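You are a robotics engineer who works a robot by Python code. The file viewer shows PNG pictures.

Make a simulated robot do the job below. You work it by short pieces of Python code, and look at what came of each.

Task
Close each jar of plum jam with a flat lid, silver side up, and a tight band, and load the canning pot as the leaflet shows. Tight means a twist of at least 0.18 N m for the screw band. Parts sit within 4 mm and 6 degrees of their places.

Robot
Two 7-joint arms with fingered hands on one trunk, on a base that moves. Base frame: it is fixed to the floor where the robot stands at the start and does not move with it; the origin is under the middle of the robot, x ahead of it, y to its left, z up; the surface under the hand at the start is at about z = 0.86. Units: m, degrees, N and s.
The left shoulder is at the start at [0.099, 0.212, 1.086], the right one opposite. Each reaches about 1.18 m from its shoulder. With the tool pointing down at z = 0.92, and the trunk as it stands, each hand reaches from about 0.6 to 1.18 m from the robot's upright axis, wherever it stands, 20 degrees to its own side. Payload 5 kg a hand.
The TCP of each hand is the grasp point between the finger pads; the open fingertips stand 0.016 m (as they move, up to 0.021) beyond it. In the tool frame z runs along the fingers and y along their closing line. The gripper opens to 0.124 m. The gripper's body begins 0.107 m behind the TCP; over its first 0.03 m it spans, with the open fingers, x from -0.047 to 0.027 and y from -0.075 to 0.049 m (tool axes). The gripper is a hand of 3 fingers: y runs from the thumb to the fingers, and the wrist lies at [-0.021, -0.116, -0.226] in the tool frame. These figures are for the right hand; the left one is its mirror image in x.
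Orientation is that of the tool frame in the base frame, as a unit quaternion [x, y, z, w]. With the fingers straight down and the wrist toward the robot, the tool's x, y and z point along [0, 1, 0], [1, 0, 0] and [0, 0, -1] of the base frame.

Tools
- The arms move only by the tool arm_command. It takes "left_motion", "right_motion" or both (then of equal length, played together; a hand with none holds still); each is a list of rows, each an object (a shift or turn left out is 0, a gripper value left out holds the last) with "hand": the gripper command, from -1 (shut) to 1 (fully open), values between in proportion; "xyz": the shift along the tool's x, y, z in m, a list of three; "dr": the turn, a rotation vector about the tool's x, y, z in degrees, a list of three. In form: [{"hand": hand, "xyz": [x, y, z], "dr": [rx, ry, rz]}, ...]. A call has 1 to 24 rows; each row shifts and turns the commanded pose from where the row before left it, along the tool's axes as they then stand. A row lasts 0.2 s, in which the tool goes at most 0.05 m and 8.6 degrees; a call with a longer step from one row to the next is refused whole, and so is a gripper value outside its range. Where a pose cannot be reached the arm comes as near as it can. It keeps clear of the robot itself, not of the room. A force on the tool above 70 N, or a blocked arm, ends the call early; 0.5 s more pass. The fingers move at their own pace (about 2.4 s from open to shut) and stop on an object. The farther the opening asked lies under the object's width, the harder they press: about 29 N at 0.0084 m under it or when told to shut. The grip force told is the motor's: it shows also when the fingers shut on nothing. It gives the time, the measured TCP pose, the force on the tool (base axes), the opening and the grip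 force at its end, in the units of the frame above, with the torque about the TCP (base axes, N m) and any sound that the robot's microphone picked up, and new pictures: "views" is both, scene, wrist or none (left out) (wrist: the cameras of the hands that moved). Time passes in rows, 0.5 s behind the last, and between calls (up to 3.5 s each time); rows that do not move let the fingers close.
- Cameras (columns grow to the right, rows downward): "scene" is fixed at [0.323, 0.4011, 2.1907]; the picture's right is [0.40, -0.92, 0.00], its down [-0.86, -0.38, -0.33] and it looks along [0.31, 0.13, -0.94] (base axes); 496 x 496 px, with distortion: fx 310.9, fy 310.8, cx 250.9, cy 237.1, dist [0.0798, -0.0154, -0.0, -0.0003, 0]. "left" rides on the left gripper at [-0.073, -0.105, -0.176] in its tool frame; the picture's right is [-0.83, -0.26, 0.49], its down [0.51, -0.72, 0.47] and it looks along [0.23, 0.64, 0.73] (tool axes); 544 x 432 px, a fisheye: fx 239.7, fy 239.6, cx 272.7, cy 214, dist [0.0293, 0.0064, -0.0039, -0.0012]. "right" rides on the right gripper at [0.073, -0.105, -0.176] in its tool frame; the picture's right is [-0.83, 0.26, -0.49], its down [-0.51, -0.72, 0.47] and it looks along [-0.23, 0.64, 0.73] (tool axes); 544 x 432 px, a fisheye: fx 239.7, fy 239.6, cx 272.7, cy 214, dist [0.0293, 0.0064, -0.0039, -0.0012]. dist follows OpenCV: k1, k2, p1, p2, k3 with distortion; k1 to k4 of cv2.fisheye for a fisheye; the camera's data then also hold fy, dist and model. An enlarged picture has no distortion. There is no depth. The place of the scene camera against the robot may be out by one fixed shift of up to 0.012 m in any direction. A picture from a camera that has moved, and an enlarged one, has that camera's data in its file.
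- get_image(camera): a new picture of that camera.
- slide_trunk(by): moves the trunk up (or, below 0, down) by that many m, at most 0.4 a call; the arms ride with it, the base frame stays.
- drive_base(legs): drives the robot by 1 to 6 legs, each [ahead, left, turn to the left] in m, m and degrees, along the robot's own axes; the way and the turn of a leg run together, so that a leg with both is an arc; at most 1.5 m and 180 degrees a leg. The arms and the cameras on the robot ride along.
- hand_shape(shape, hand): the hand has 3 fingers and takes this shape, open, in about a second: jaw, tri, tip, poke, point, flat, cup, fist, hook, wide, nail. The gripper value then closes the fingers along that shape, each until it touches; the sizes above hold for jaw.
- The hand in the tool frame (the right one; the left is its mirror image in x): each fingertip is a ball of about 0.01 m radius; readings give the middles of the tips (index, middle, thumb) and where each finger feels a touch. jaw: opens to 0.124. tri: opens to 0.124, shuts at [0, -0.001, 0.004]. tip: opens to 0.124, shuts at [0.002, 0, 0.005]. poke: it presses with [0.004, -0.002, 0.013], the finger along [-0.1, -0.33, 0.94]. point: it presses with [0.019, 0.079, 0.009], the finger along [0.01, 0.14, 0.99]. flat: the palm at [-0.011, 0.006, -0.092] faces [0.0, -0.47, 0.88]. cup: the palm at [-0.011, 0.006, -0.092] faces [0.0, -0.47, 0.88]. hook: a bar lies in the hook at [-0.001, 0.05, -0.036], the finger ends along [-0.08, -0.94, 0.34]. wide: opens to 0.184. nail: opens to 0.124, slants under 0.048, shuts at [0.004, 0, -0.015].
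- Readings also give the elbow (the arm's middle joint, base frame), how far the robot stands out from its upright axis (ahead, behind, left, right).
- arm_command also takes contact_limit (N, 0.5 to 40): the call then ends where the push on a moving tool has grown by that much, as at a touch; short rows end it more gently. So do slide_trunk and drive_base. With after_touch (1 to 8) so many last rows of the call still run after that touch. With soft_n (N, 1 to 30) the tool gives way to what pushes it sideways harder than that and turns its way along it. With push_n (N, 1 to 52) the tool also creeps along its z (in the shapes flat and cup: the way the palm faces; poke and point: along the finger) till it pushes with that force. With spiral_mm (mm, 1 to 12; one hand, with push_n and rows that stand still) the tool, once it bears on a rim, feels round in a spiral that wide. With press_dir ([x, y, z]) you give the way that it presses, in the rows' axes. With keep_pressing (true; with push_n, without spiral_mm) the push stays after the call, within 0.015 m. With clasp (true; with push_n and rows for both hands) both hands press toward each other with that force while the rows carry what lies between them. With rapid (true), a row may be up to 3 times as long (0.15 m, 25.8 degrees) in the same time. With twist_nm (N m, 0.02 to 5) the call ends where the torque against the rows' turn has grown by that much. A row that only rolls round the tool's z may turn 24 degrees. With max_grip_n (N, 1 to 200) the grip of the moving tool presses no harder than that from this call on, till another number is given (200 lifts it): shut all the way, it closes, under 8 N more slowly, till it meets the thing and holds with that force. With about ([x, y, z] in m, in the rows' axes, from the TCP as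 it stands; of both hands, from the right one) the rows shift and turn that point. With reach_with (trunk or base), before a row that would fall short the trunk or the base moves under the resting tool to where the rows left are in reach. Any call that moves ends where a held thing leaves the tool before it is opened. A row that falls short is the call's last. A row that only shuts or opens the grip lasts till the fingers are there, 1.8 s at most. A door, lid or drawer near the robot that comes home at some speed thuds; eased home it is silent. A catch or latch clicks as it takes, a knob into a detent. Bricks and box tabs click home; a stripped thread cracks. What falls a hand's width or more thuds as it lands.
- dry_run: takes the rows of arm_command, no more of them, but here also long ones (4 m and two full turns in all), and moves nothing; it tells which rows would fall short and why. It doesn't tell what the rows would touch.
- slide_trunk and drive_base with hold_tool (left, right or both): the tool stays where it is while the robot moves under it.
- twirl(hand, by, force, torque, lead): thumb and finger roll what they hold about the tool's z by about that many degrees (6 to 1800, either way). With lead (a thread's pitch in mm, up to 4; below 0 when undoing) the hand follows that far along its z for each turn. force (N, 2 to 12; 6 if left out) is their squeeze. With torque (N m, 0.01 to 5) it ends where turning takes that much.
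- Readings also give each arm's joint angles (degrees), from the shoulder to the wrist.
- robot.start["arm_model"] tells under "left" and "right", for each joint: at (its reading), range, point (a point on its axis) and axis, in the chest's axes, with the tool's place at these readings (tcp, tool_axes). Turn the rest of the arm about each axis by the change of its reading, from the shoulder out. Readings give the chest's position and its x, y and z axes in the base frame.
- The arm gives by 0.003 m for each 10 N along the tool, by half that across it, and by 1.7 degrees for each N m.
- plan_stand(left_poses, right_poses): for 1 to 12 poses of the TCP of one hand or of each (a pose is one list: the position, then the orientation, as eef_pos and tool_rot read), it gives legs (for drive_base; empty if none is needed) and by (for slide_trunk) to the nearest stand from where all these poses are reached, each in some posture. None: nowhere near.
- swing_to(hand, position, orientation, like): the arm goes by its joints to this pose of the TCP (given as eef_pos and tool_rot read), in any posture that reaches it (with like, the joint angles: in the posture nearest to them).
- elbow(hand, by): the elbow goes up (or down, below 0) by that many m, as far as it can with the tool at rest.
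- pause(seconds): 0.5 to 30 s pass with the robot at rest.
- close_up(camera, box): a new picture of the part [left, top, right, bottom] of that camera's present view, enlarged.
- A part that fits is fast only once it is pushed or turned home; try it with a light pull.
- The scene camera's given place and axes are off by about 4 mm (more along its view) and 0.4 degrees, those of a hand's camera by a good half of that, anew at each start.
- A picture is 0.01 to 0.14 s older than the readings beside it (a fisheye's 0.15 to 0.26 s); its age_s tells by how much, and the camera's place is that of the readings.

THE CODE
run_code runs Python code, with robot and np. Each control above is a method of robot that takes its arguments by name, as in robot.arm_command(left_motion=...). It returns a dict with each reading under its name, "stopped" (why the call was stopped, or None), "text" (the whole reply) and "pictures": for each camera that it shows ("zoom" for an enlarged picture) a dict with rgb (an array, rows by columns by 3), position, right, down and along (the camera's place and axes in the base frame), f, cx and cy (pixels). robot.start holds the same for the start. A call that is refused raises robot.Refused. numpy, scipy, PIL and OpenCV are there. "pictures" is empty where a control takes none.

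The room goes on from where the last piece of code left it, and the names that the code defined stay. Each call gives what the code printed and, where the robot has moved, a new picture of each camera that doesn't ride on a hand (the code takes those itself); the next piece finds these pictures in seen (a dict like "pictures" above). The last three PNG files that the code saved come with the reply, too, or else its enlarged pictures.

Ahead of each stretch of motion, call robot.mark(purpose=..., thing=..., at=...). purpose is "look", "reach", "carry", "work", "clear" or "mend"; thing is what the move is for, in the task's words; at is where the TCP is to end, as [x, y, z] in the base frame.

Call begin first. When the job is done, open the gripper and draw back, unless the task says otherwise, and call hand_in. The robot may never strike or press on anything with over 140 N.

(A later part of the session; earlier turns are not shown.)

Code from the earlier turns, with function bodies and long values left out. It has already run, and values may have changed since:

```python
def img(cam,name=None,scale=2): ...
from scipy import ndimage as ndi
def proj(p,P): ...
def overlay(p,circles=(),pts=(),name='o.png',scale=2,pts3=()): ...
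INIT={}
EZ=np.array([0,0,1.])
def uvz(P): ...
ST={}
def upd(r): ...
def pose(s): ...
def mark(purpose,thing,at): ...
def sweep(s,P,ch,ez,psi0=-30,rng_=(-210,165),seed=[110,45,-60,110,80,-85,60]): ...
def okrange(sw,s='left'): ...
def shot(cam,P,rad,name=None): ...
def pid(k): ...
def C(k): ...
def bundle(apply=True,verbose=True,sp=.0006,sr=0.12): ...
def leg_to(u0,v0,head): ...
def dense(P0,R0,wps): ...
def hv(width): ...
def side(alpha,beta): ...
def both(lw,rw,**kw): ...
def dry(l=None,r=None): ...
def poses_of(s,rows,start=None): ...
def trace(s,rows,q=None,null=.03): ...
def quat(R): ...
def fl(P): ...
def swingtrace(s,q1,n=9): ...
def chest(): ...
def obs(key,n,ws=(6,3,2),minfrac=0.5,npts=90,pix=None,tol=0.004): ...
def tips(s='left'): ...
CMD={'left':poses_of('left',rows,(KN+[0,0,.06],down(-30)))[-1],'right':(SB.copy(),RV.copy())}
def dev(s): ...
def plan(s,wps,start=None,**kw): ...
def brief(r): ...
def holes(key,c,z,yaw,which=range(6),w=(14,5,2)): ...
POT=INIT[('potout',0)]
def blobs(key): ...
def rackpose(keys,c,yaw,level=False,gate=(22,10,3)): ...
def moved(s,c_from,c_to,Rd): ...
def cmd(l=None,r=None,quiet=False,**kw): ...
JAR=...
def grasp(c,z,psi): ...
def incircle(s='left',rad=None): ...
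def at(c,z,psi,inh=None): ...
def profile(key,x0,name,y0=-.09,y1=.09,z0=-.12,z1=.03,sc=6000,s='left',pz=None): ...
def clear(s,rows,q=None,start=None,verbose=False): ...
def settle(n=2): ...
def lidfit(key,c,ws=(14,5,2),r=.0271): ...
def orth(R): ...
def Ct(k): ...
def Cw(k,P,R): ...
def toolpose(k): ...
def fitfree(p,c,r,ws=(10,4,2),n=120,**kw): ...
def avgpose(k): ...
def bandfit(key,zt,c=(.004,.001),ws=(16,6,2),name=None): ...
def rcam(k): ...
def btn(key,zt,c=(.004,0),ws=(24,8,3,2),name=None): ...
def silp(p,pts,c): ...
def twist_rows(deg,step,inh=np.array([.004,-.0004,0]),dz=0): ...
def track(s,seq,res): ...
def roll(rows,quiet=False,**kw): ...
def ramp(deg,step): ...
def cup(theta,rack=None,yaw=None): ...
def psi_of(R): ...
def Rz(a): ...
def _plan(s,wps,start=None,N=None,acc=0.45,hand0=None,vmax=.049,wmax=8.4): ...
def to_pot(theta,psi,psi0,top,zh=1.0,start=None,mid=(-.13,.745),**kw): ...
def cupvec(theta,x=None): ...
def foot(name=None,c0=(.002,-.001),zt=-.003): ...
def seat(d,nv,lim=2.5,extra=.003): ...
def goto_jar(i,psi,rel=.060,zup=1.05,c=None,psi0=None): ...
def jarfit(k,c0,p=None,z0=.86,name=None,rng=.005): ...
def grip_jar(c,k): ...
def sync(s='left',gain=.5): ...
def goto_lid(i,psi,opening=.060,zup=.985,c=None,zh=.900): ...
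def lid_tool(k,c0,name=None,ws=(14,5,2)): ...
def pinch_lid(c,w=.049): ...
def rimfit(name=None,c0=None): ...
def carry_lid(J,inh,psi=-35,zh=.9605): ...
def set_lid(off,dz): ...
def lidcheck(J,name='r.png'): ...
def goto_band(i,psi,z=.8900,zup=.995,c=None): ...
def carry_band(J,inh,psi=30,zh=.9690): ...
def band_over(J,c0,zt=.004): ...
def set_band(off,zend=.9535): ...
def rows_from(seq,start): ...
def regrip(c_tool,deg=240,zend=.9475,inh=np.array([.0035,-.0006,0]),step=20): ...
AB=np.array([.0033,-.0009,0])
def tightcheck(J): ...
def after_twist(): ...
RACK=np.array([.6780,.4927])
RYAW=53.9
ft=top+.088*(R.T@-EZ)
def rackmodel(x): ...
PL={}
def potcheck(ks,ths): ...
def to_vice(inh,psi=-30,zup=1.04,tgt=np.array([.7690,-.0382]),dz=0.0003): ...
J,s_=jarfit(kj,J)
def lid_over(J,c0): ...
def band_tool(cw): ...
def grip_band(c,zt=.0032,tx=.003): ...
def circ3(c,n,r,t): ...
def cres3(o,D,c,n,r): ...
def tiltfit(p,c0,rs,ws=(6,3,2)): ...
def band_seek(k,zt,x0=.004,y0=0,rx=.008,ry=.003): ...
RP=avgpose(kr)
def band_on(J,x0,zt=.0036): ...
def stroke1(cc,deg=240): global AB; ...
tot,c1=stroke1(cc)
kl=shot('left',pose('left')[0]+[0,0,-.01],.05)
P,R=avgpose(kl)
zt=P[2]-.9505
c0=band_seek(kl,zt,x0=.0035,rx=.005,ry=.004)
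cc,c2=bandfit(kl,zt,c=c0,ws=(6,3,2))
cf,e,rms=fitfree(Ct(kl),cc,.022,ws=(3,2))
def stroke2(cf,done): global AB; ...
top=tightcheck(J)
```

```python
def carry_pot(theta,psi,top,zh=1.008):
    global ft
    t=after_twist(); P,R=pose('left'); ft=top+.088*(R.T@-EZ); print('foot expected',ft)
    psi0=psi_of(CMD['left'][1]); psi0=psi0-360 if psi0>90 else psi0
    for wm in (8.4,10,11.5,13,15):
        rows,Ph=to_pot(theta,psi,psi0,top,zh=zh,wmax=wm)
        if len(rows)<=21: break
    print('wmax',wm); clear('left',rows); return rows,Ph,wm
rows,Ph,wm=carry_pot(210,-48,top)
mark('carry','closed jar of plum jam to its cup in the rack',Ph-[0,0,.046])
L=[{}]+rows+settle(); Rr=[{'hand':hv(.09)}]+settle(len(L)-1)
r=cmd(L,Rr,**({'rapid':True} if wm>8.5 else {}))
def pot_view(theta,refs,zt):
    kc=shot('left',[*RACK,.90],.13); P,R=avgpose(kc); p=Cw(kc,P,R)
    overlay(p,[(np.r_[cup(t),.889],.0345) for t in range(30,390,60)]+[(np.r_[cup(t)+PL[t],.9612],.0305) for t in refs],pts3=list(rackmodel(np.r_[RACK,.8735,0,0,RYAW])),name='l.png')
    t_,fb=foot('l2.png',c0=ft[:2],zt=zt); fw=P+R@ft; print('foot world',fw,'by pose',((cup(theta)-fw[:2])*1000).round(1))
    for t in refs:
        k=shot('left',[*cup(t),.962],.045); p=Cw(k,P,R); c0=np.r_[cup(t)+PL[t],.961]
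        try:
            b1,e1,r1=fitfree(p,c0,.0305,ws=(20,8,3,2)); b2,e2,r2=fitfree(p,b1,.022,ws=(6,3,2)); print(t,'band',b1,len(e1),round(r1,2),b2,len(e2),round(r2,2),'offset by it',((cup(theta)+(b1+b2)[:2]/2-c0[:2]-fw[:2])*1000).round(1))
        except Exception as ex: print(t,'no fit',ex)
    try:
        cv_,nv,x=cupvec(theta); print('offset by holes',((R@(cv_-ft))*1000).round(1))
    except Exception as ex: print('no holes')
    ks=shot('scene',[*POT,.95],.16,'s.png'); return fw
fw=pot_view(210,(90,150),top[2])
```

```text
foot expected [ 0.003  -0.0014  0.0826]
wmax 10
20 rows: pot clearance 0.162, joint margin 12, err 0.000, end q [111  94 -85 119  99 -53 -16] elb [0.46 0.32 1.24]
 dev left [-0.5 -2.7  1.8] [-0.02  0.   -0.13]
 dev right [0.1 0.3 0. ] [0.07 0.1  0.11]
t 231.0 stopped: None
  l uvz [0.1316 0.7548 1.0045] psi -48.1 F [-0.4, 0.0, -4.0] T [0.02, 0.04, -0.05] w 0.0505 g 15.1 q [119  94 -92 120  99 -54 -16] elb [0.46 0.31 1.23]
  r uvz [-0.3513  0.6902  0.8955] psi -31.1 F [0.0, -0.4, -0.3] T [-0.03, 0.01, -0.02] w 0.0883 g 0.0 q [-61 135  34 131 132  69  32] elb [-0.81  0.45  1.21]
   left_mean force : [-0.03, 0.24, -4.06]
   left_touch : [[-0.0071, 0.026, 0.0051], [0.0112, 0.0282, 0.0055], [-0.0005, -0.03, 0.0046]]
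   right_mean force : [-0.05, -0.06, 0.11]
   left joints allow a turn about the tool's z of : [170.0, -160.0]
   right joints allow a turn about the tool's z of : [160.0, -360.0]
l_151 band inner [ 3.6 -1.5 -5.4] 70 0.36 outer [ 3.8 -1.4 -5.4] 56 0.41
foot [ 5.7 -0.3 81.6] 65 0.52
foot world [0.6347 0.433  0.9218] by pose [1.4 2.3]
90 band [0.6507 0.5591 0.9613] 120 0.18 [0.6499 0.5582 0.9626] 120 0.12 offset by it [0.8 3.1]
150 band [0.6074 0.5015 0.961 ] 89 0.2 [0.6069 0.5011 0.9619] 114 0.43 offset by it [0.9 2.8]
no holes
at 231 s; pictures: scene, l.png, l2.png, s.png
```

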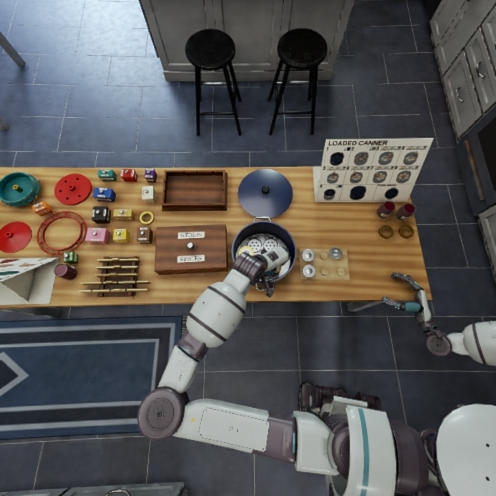

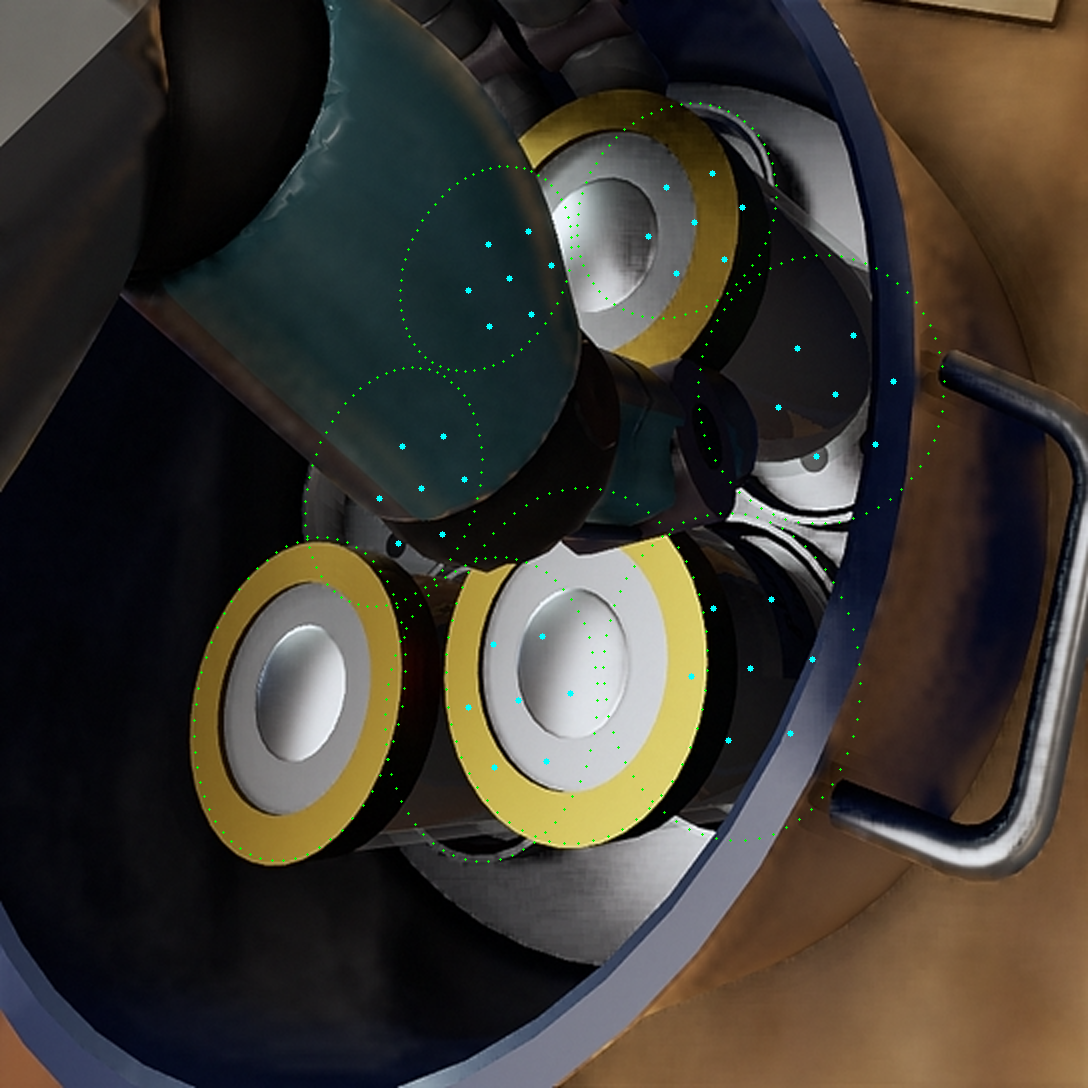

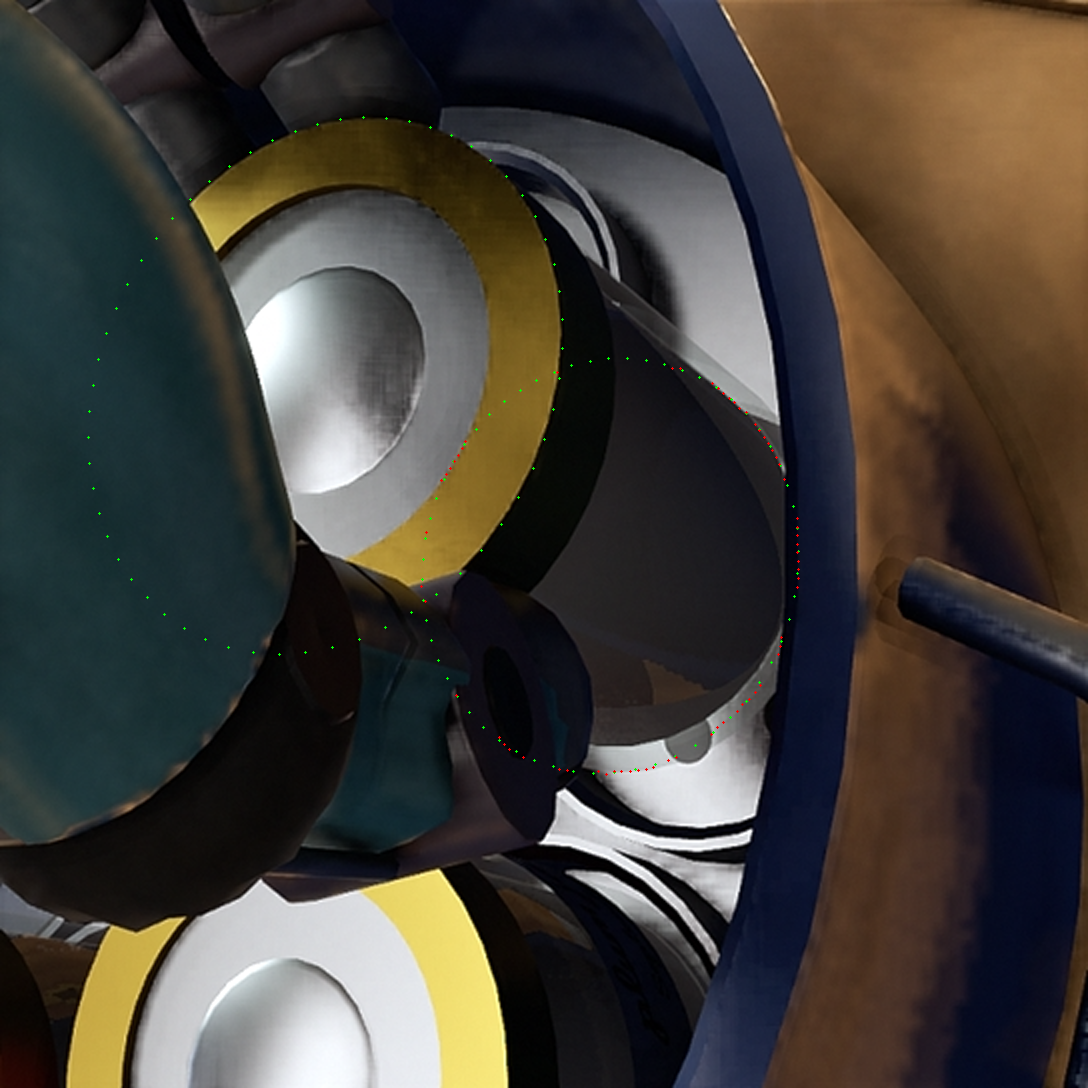

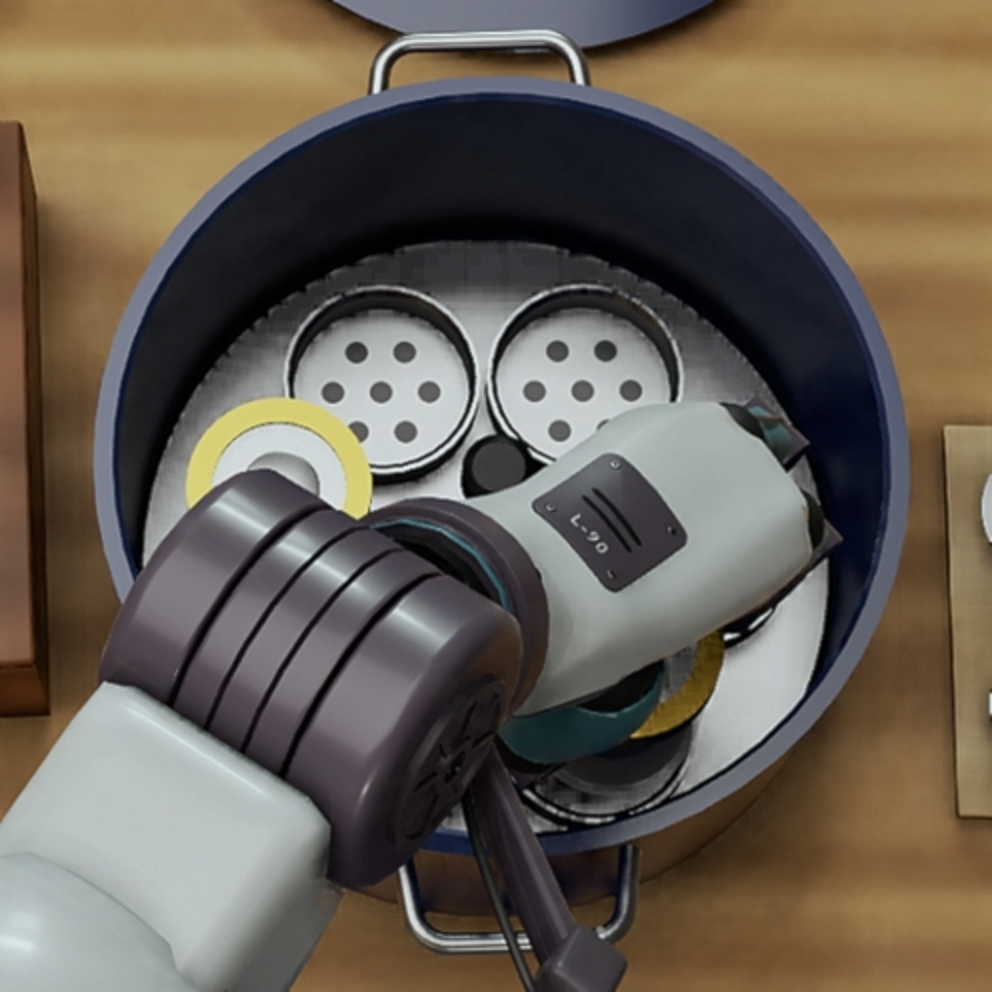

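```python
def foot2(c0,name='l2.png',rng=.0035):
    P,R=pose('left'); kj=shot('left',P+R@[0,0,.065],.045); p=Ct(kj)
    im=ndi.gaussian_filter(p['rgb'].astype(float),(.8,.8,0)); G=np.minimum(np.sqrt(sum(ndi.sobel(im[...,c],a)**2 for c in range(3) for a in (0,1)))/8,3)
    o=p['position']; a0=np.arctan2(o[1]-c0[1],o[0]-c0[0]); dd=np.linalg.norm(o[:2]-c0[:2]); al=np.arccos(.0295/dd)
    t=a0+np.linspace(-al,al,70); arc=np.c_[np.cos(t),np.sin(t),0*t]*.0295
    L=[np.c_[np.tile(arc[i,:2],(25,1)),-np.linspace(0,.045,25)] for i in (0,-1)]; M=np.vstack([arc]+L); wz=1+M[:,2]/.088; best=None
    for a in np.arange(-rng,rng,.0002):
        for b in np.arange(-rng,rng,.0002):
            X=M+c0+np.outer(wz,[a,b,0]); q=proj(p,X); s=ndi.map_coordinates(G,[q[:,1],q[:,0]],order=1).mean()
            if best is None or s>best[0]: best=(s,a,b,X)
    overlay(p,pts=proj(p,M+c0),pts3=list(best[3][::3]),name=name); print('foot',((c0+[best[1],best[2],0])*1000).round(1),round(best[0],2)); return c0+[best[1],best[2],0]
f2=foot2(np.array([.0037,-.0015,.0816]))
```

```text
foot [ 5.8 -1.  81.6] 2.26
at 231 s; pictures: l2.png
```

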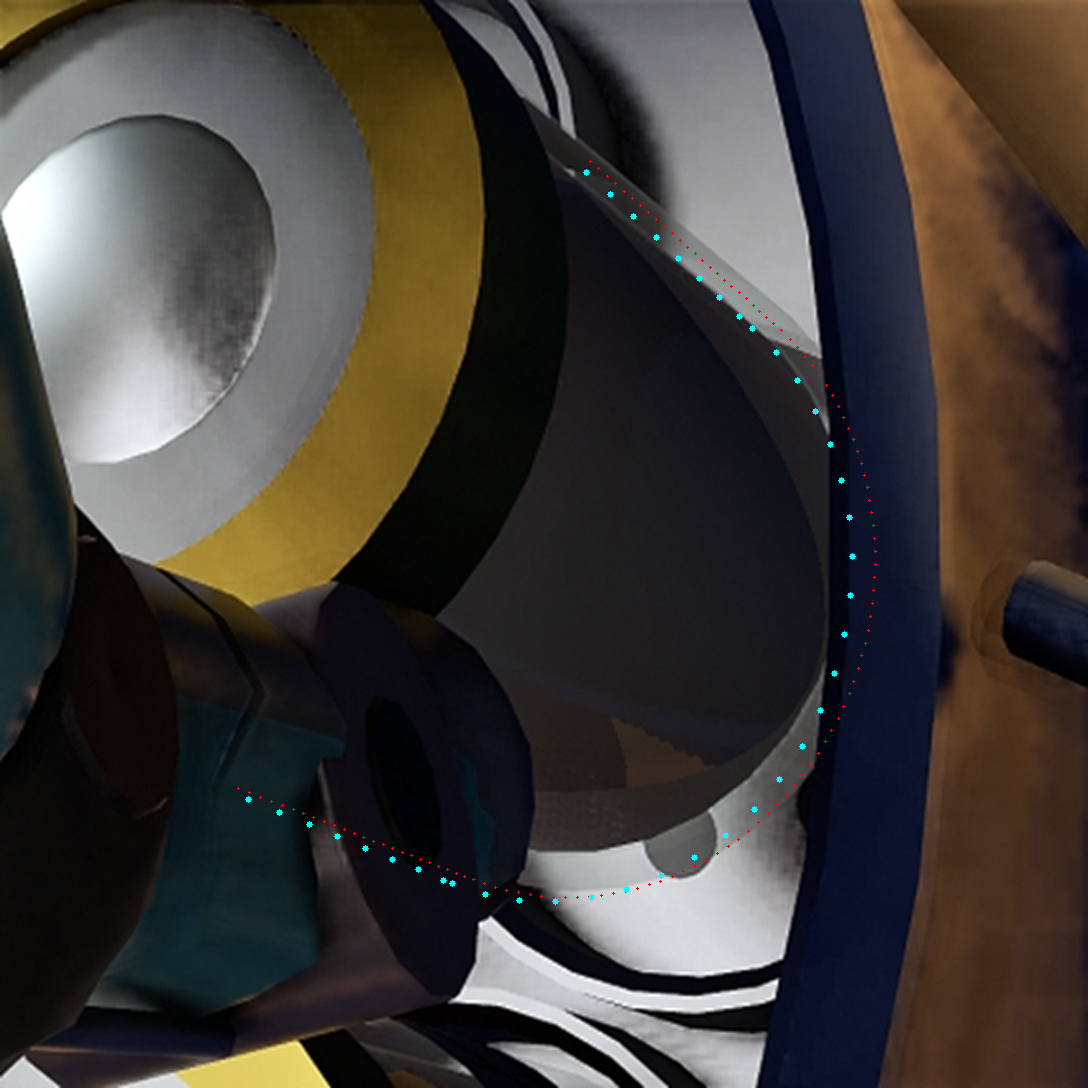

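```python
sync('left',.4); R0=CMD['left'][1]
d=R0.T@np.array([.0005,.0028,.8735-fw[2]]); nv=R0.T@-EZ
r=seat(d,nv)
img('left','l.png')
```

```text
dev left [-2.2  3.  -0. ] [-0.01  0.   -0.08]
t 233.9 stopped: stopped in row 11 (left hand): the force on the tool changed by as much as was asked; the commanded pose now lies on the row's line, as far along as the tool got
  l uvz [0.1321 0.7611 0.957 ] psi -48.1 F [0.3, 0.5, -2.8] T [-0.02, 0.01, 0.03] w 0.0506 g 15.5 q [114  93 -94 119  98 -48 -18] elb [0.46 0.32 1.23]
  r uvz [-0.3512  0.6902  0.8953] psi -31.1 F [-0.3, 0.3, 0.4] T [0.01, 0.01, 0.01] w 0.0883 g 0.0 q [-61 135  34 131 132  69  32] elb [-0.81  0.45  1.21]
   left_touch : [[-0.0063, 0.0272, 0.0051], [0.0119, 0.0277, 0.005], [-0.0003, -0.0302, 0.004]]
   left joints allow a turn about the tool's z of : [170.0, -160.0]
   stopped in row 11 (left hand) : the force on the tool changed by as much as was asked; the commanded pose now lies on the row's line, as far along as the tool got
sank 0.04749999999999999 of 0.04831400150151139
at 234 s; pictures: scene, l.png
```

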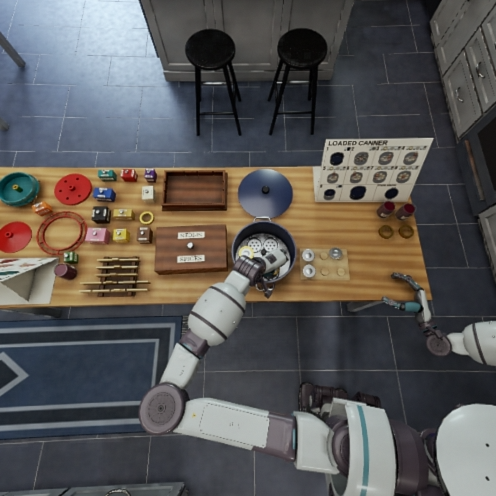

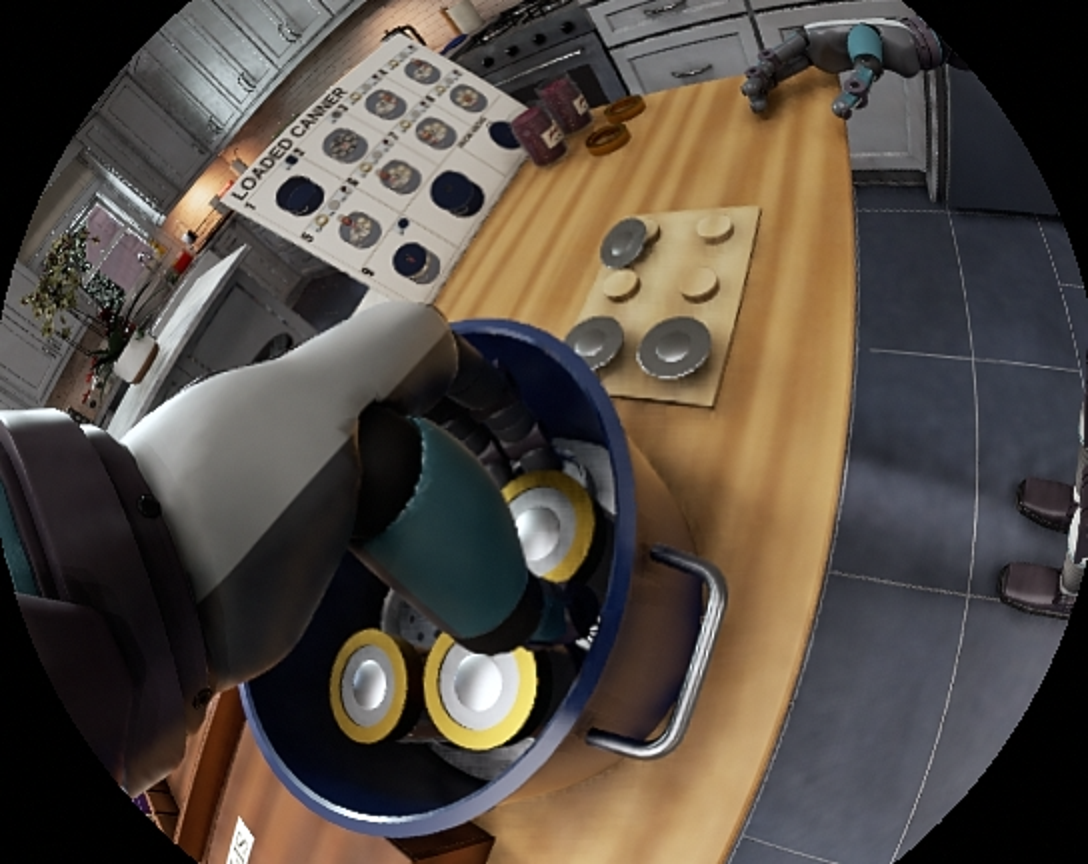

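```python
sync('left',.4)
rows,Pg=goto_jar(3,-10,c=JAR[3]+[.0015,.0005]); clear('left',rows)
mark('reach','jar of plum jam',Pg)
r=cmd(rows+settle())
kj=shot('left',[*JAR[3],.91],.065); c,s_=jarfit(kj,JAR[3]+[.001,.0005],name='l2.png'); P,R=toolpose(kj); print(c,s_,'in tool',(R.T@(np.r_[c,P[2]]-P)*1000).round(1))
ks=shot('scene',[*POT,.95],.16,'s.png'); potcheck(ks,(90,150,210))
```

```text
19 rows: pot clearance 0.125, joint margin 24, err 0.000, end q [111  20 -85  76  52 -71  60] elb [0.04 0.71 1.19]
 dev left [ 0.6 -1.7 -2.7] [ 0.11  0.2  -0.08]
t 239.1 stopped: None
  l uvz [-0.3881  1.0328  0.9623] psi -10.1 F [-0.1, -0.8, 0.1] T [-0.04, -0.02, -0.02] w 0.0767 g 0.1 q [116  20 -93  76  56 -67  63] elb [0.04 0.71 1.22]
  r uvz [-0.3512  0.6897  0.8955] psi -31.1 F [0.4, 0.7, -0.1] T [0.01, 0.01, -0.01] w 0.0883 g 0.1 q [-61 135  34 131 132  69  32] elb [-0.81  0.45  1.21]
   left_mean force : [0.03, -0.23, 0.0]
   right_mean force : [0.26, 0.33, 0.33]
   left joints allow a turn about the tool's z of : [100.0, -100.0]
[1.0991 0.0754] 2.3777874392533134 in tool [4.6 0.8 0. ]
['s_158'] rack [0.6771 0.4921 0.8735] tilt [-0.  0.] yaw 53.89 n [20] rms 0.26
90 band r 30.29 88 0.22 vs cup [1.6 0.1] button vs band [ 0.1 -0.8]
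150 band r 30.25 90 0.22 vs cup [0.3 0.4] button vs band [-0.3  0.8]
210 band r 30.23 90 0.21 vs cup [1.7 0.9] button vs band [-0.4  0.2]
at 239 s; pictures: scene, l2.png, s.png
```

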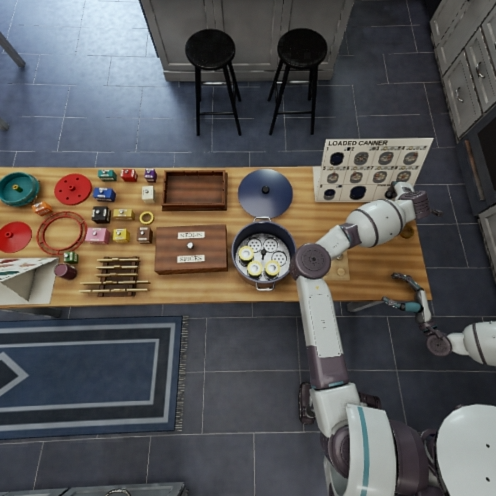

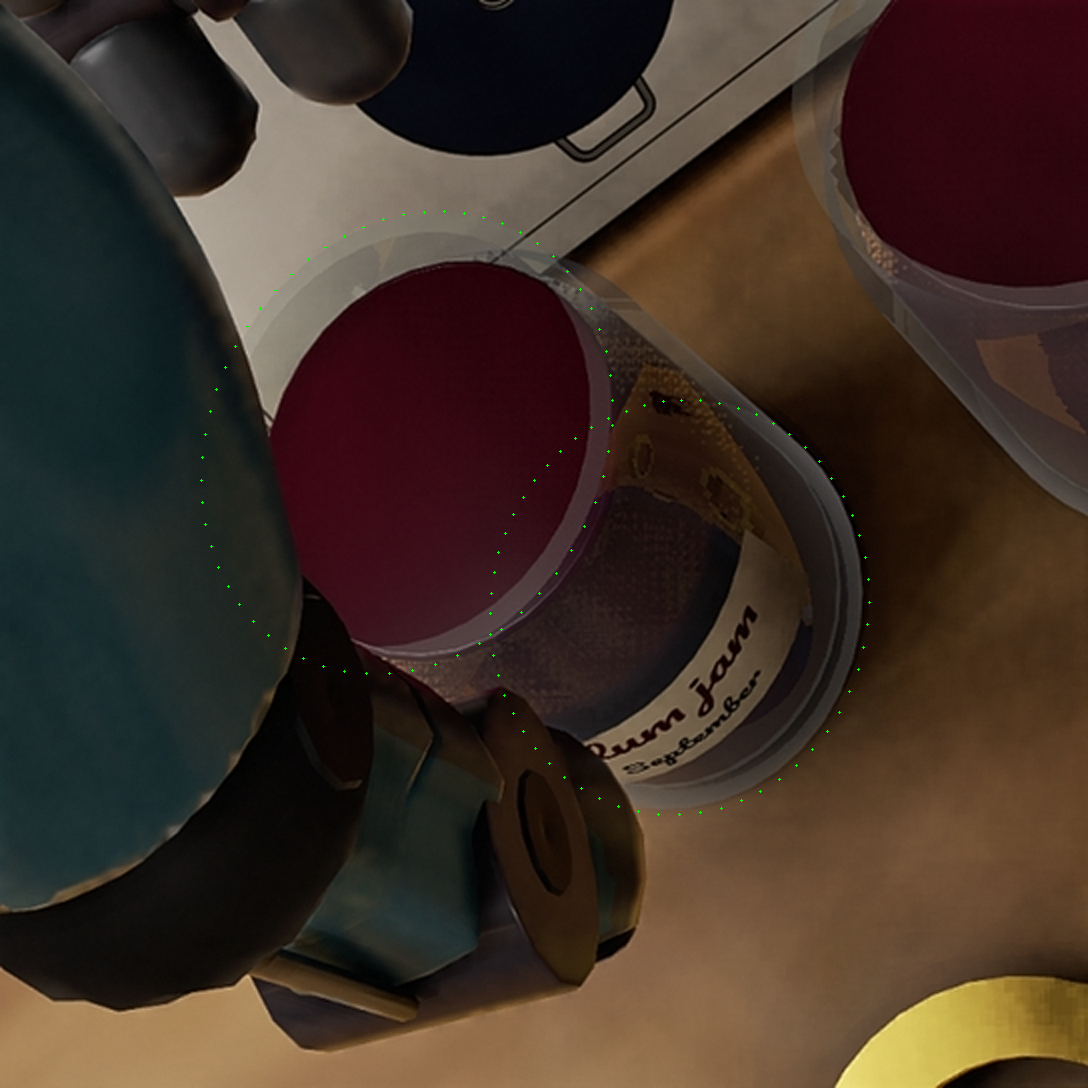

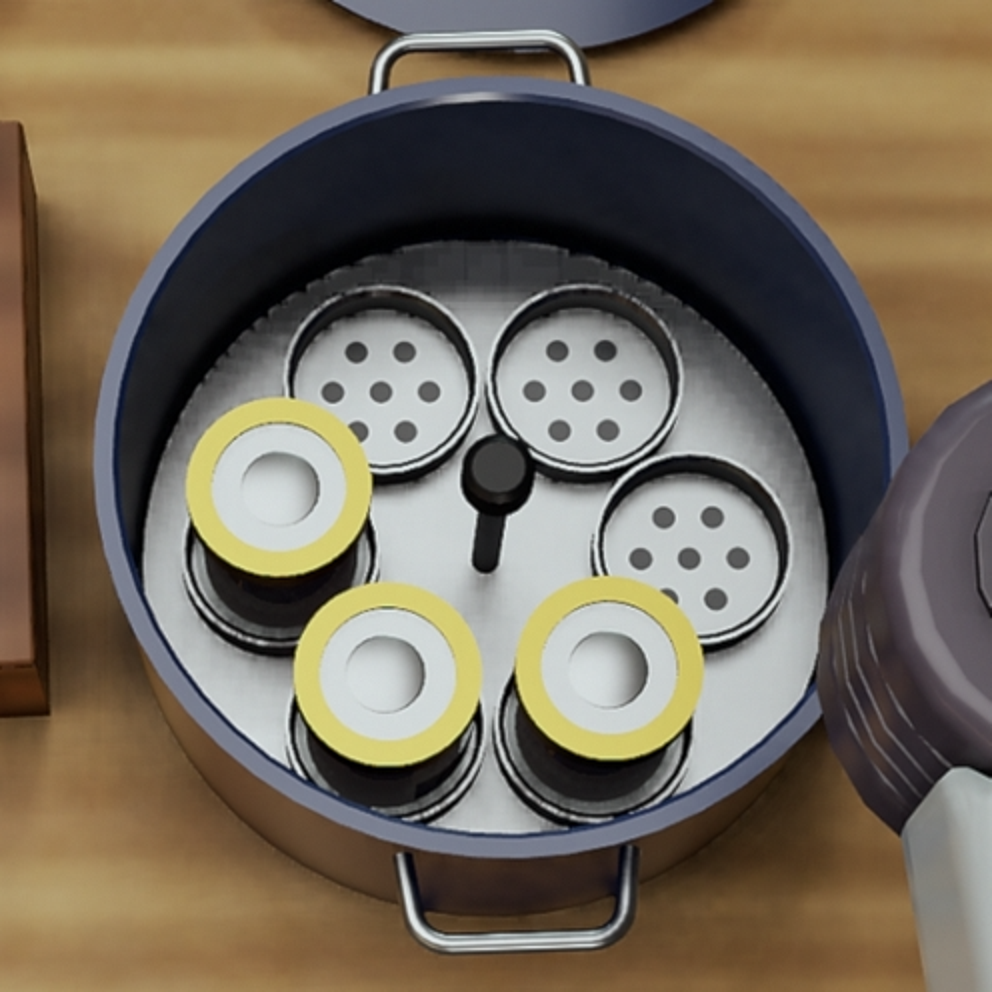

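```python
sync('left',.5)
r=grip_jar(c,kj)
kj=shot('left',[*JAR[3],.91],.06); c,s_=jarfit(kj,c); P,R=toolpose(kj); inh=R.T@(np.r_[c,P[2]]-P); print(c,s_,'in tool',(inh*1000).round(1))
assert ST['left_gripper_force']>20 and .04<ST['left_gripper_width']<.05 and np.linalg.norm(inh[:2]-[.004,0])<.004
sync('left',.5)
L,Pv=to_vice(inh,tgt=np.array([.7703,-.0377]),dz=-.0003); clear('left',L)
mark('carry','jar of plum jam to the right hand that holds it for closing',Pv)
r=cmd(L+settle())
kj=shot('left',[*J,.91],.075); c,s_=jarfit(kj,J+[.001,0],name='l2.png'); print(c,s_)
```

```text
dev left [-0.2  0.7 -0. ] [ 0.05  0.1  -0.13]
t 242.0 stopped: None
  l uvz [-0.3877  1.0349  0.9413] psi -10.2 F [-1.8, -0.5, 0.7] T [0.01, 0.02, 0.03] w 0.0465 g 29.0 q [114  20 -93  75  55 -66  63] elb [0.04 0.71 1.2 ]
  r uvz [-0.3513  0.6899  0.8955] psi -31.1 F [-0.1, -0.2, 0.4] T [-0.02, 0.01, -0.01] w 0.0883 g 0.1 q [-61 135  34 131 132  69  32] elb [-0.81  0.45  1.21]
   left_touch : [[-0.0061, 0.0273, 0.0053], [0.0144, 0.0268, 0.0058], [-0.0001, -0.0249, 0.0049]]
   left joints allow a turn about the tool's z of : [100.0, -90.0]
[1.1011 0.0766] 2.321741792559853 in tool [3.4 0.7 0. ]
16 rows: pot clearance 0.118, joint margin 13, err 0.000, end q [111  35 -93 130  45 -80  79] elb [0.16 0.68 1.18]
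 dev left [-0.1  0.2  0.8] [-0.06  0.08  0.02]
t 245.7 stopped: None
  l uvz [-0.354   0.6845  0.9418] psi -30.0 F [-1.0, 0.3, -2.7] T [-0.02, 0.0, -0.01] w 0.0428 g 28.7 q [114  34 -96 130  46 -78  81] elb [0.15 0.68 1.21]
  r uvz [-0.3513  0.6901  0.8954] psi -31.1 F [0.5, 0.0, 0.5] T [0.03, -0.01, 0.01] w 0.0883 g 0.0 q [-61 135  34 131 132  69  32] elb [-0.81  0.45  1.21]
   left_mean force : [0.09, 0.28, -3.45]
   left_touch : [[-0.0066, 0.0257, 0.0045], [0.0135, 0.027, 0.0069], [0.0001, -0.0244, 0.0054]]
   right_mean force : [-0.17, 0.54, 0.26]
   left joints allow a turn about the tool's z of : [240.0, -90.0]
[ 0.7713 -0.0382] 2.354532842021029
at 246 s; pictures: scene, l2.png
```

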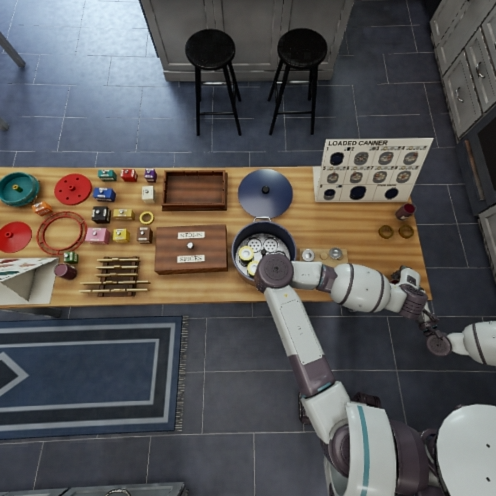

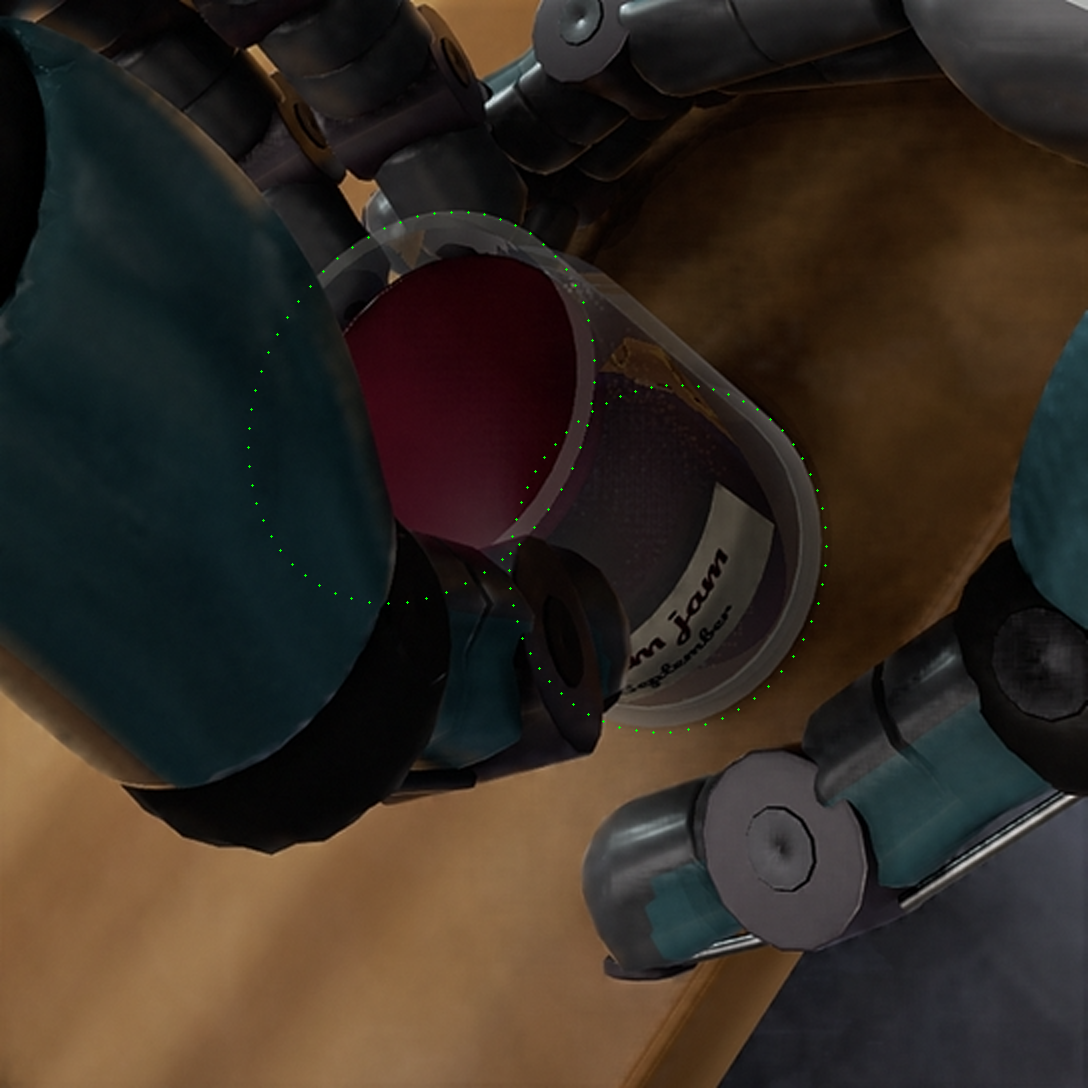

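```python
def hand_over(dz):
    global J,RP
    if dz>0: r=cmd([{'xyz':[0,0,dz/2]},{'xyz':[0,0,dz/2]},{}],quiet=True); print(ST['left_wrist_force'],pose('left')[0])
    mark('clear','jar of plum jam, now held by the right hand',CMD['left'][0])
    r=cmd([{'hand':hv(.076)}],[{'hand':-1}])
    kj=shot('left',[*J,.91],.075); J,s_=jarfit(kj,J+[.001,0]); print(J,s_)
    kr=shot('right',[*J,.925],.06); RP=avgpose(kr); sync('right',.7); sync('left',.5)
hand_over(.002)
rows,Pg=goto_lid(0,27,c=INIT[('lid',0)]+[.001,.0005]); clear('left',rows)
for (P,R),r_ in zip(poses_of('left',rows,CMD['left']),rows): print(uvz(P).round(3),round(psi_of(R)),end=' | ')
```

```text
[0.4, -1.9, 2.9] [ 0.7695 -0.0407  0.9415]
 dev left [0.2 0.6 2.5] [-0.21  0.01  0.02]
 dev right [ 0.2  0.3 -0.2] [0.07 0.1  0.11]
t 249.5 stopped: None
  l uvz [-0.3537  0.6848  0.9415] psi -30.0 F [-0.2, -0.3, -0.1] T [0.0, 0.02, 0.0] w 0.0768 g 0.0 q [114  34 -96 130  46 -78  81] elb [0.16 0.68 1.2 ]
  r uvz [-0.3512  0.6902  0.8953] psi -31.1 F [1.1, 0.7, -0.1] T [-0.03, 0.05, 0.01] w 0.0491 g 29.1 q [-61 135  34 131 132  69  32] elb [-0.81  0.45  1.22]
   left_mean force : [0.13, -0.02, -0.11]
   right_mean force : [0.16, -0.01, -0.01]
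   right_touch : [[0.0077, 0.0284, 0.003], [-0.0162, 0.0276, 0.0049], [-0.0002, -0.0302, 0.0026]]
   left joints allow a turn about the tool's z of : [240.0, -90.0]
   right joints allow a turn about the tool's z of : [160.0, -360.0]
[ 0.7714 -0.0378] 2.330155680540731
12 rows: pot clearance 0.080, joint margin 12, err 0.000, end q [108  61 -94 123  43 -89 102] elb [0.34 0.55 1.19]
[-0.354  0.685  0.955] -30 | [-0.341  0.69   0.983] -28 | [-0.3    0.71   0.982] -20 | [-0.258  0.729  0.981] -13 | [-0.217  0.749  0.979] -6 | [-0.175  0.768  0.977] 2 | [-0.134  0.788  0.975] 9 | [-0.092  0.807  0.973] 17 | [-0.055  0.825  0.963] 23 | [-0.038  0.832  0.94 ] 26 | [-0.034  0.835  0.913] 27 | [-0.034  0.835  0.9  ] 27 |
at 250 s; pictures: scene, 558_zoom.png, 560_zoom.png
```

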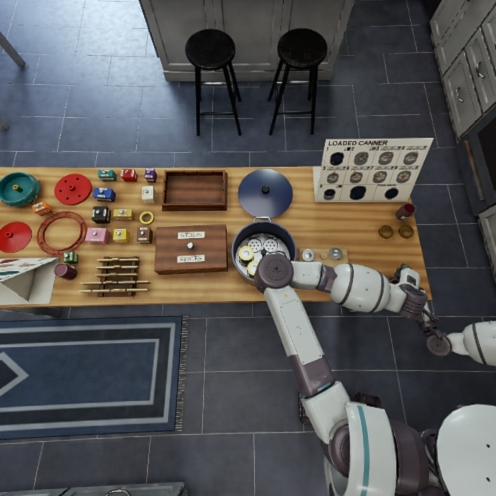

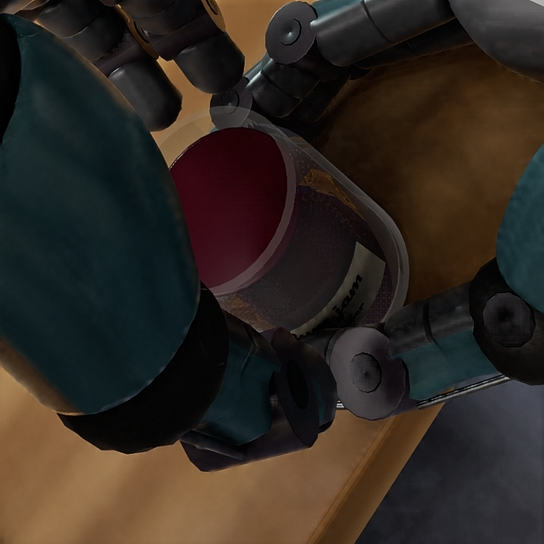

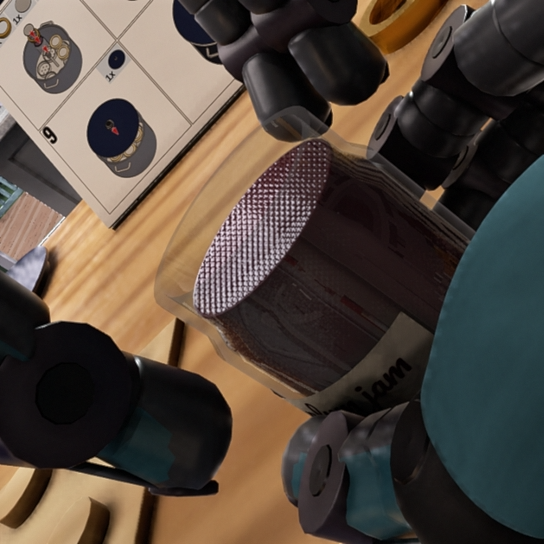

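```python
mark('reach','flat lid',Pg-[0,0,.016])
r=cmd(rows+settle())
def lid_at(cw):
    kl=shot('left',[*cw,.876],.06); P,R=avgpose(kl); c0=R.T@(np.r_[cw,.8794]-P); return lid_tool(kl,c0,'l.png',ws=(20,8,3,2))
c,b=lid_at(INIT[('lid',0)])
kr=rimfit('r.png',c0=J); k_=shot('right',[*INIT[('lid',0)],.93],.12,'r2.png')
```

```text
dev left [-1.6 -0.2 -2.6] [-0.17 -0.32 -0.09]
t 252.5 stopped: None
  l uvz [-0.0353  0.8345  0.8974] psi 26.9 F [-0.1, 0.0, 0.3] T [0.01, 0.0, 0.02] w 0.0595 g 0.1 q [110  61 -96 123  43 -88 103] elb [0.34 0.56 1.2 ]
  r uvz [-0.3512  0.69    0.8954] psi -31.1 F [-0.5, 0.3, -0.6] T [-0.04, 0.03, 0.02] w 0.0481 g 28.9 q [-61 135  34 131 132  69  32] elb [-0.81  0.45  1.21]
   left_mean force : [-0.47, 0.25, -0.47]
   right_mean force : [-0.12, 0.21, 0.02]
   right_touch : [[0.0083, 0.0281, 0.0031], [-0.0168, 0.028, 0.0052], [-0.0004, -0.0307, 0.0032]]
   left joints allow a turn about the tool's z of : [260.0, -80.0]
rim [ 5.5  2.8 18.3] 71 0.51 free [ 5.4  2.6 17.9] | button [ 5.7  2.6 18.3] 116 0.42 free [ 6.2  3.3 19.5]
at 253 s; pictures: scene, l.png, r.png, r2.png
```

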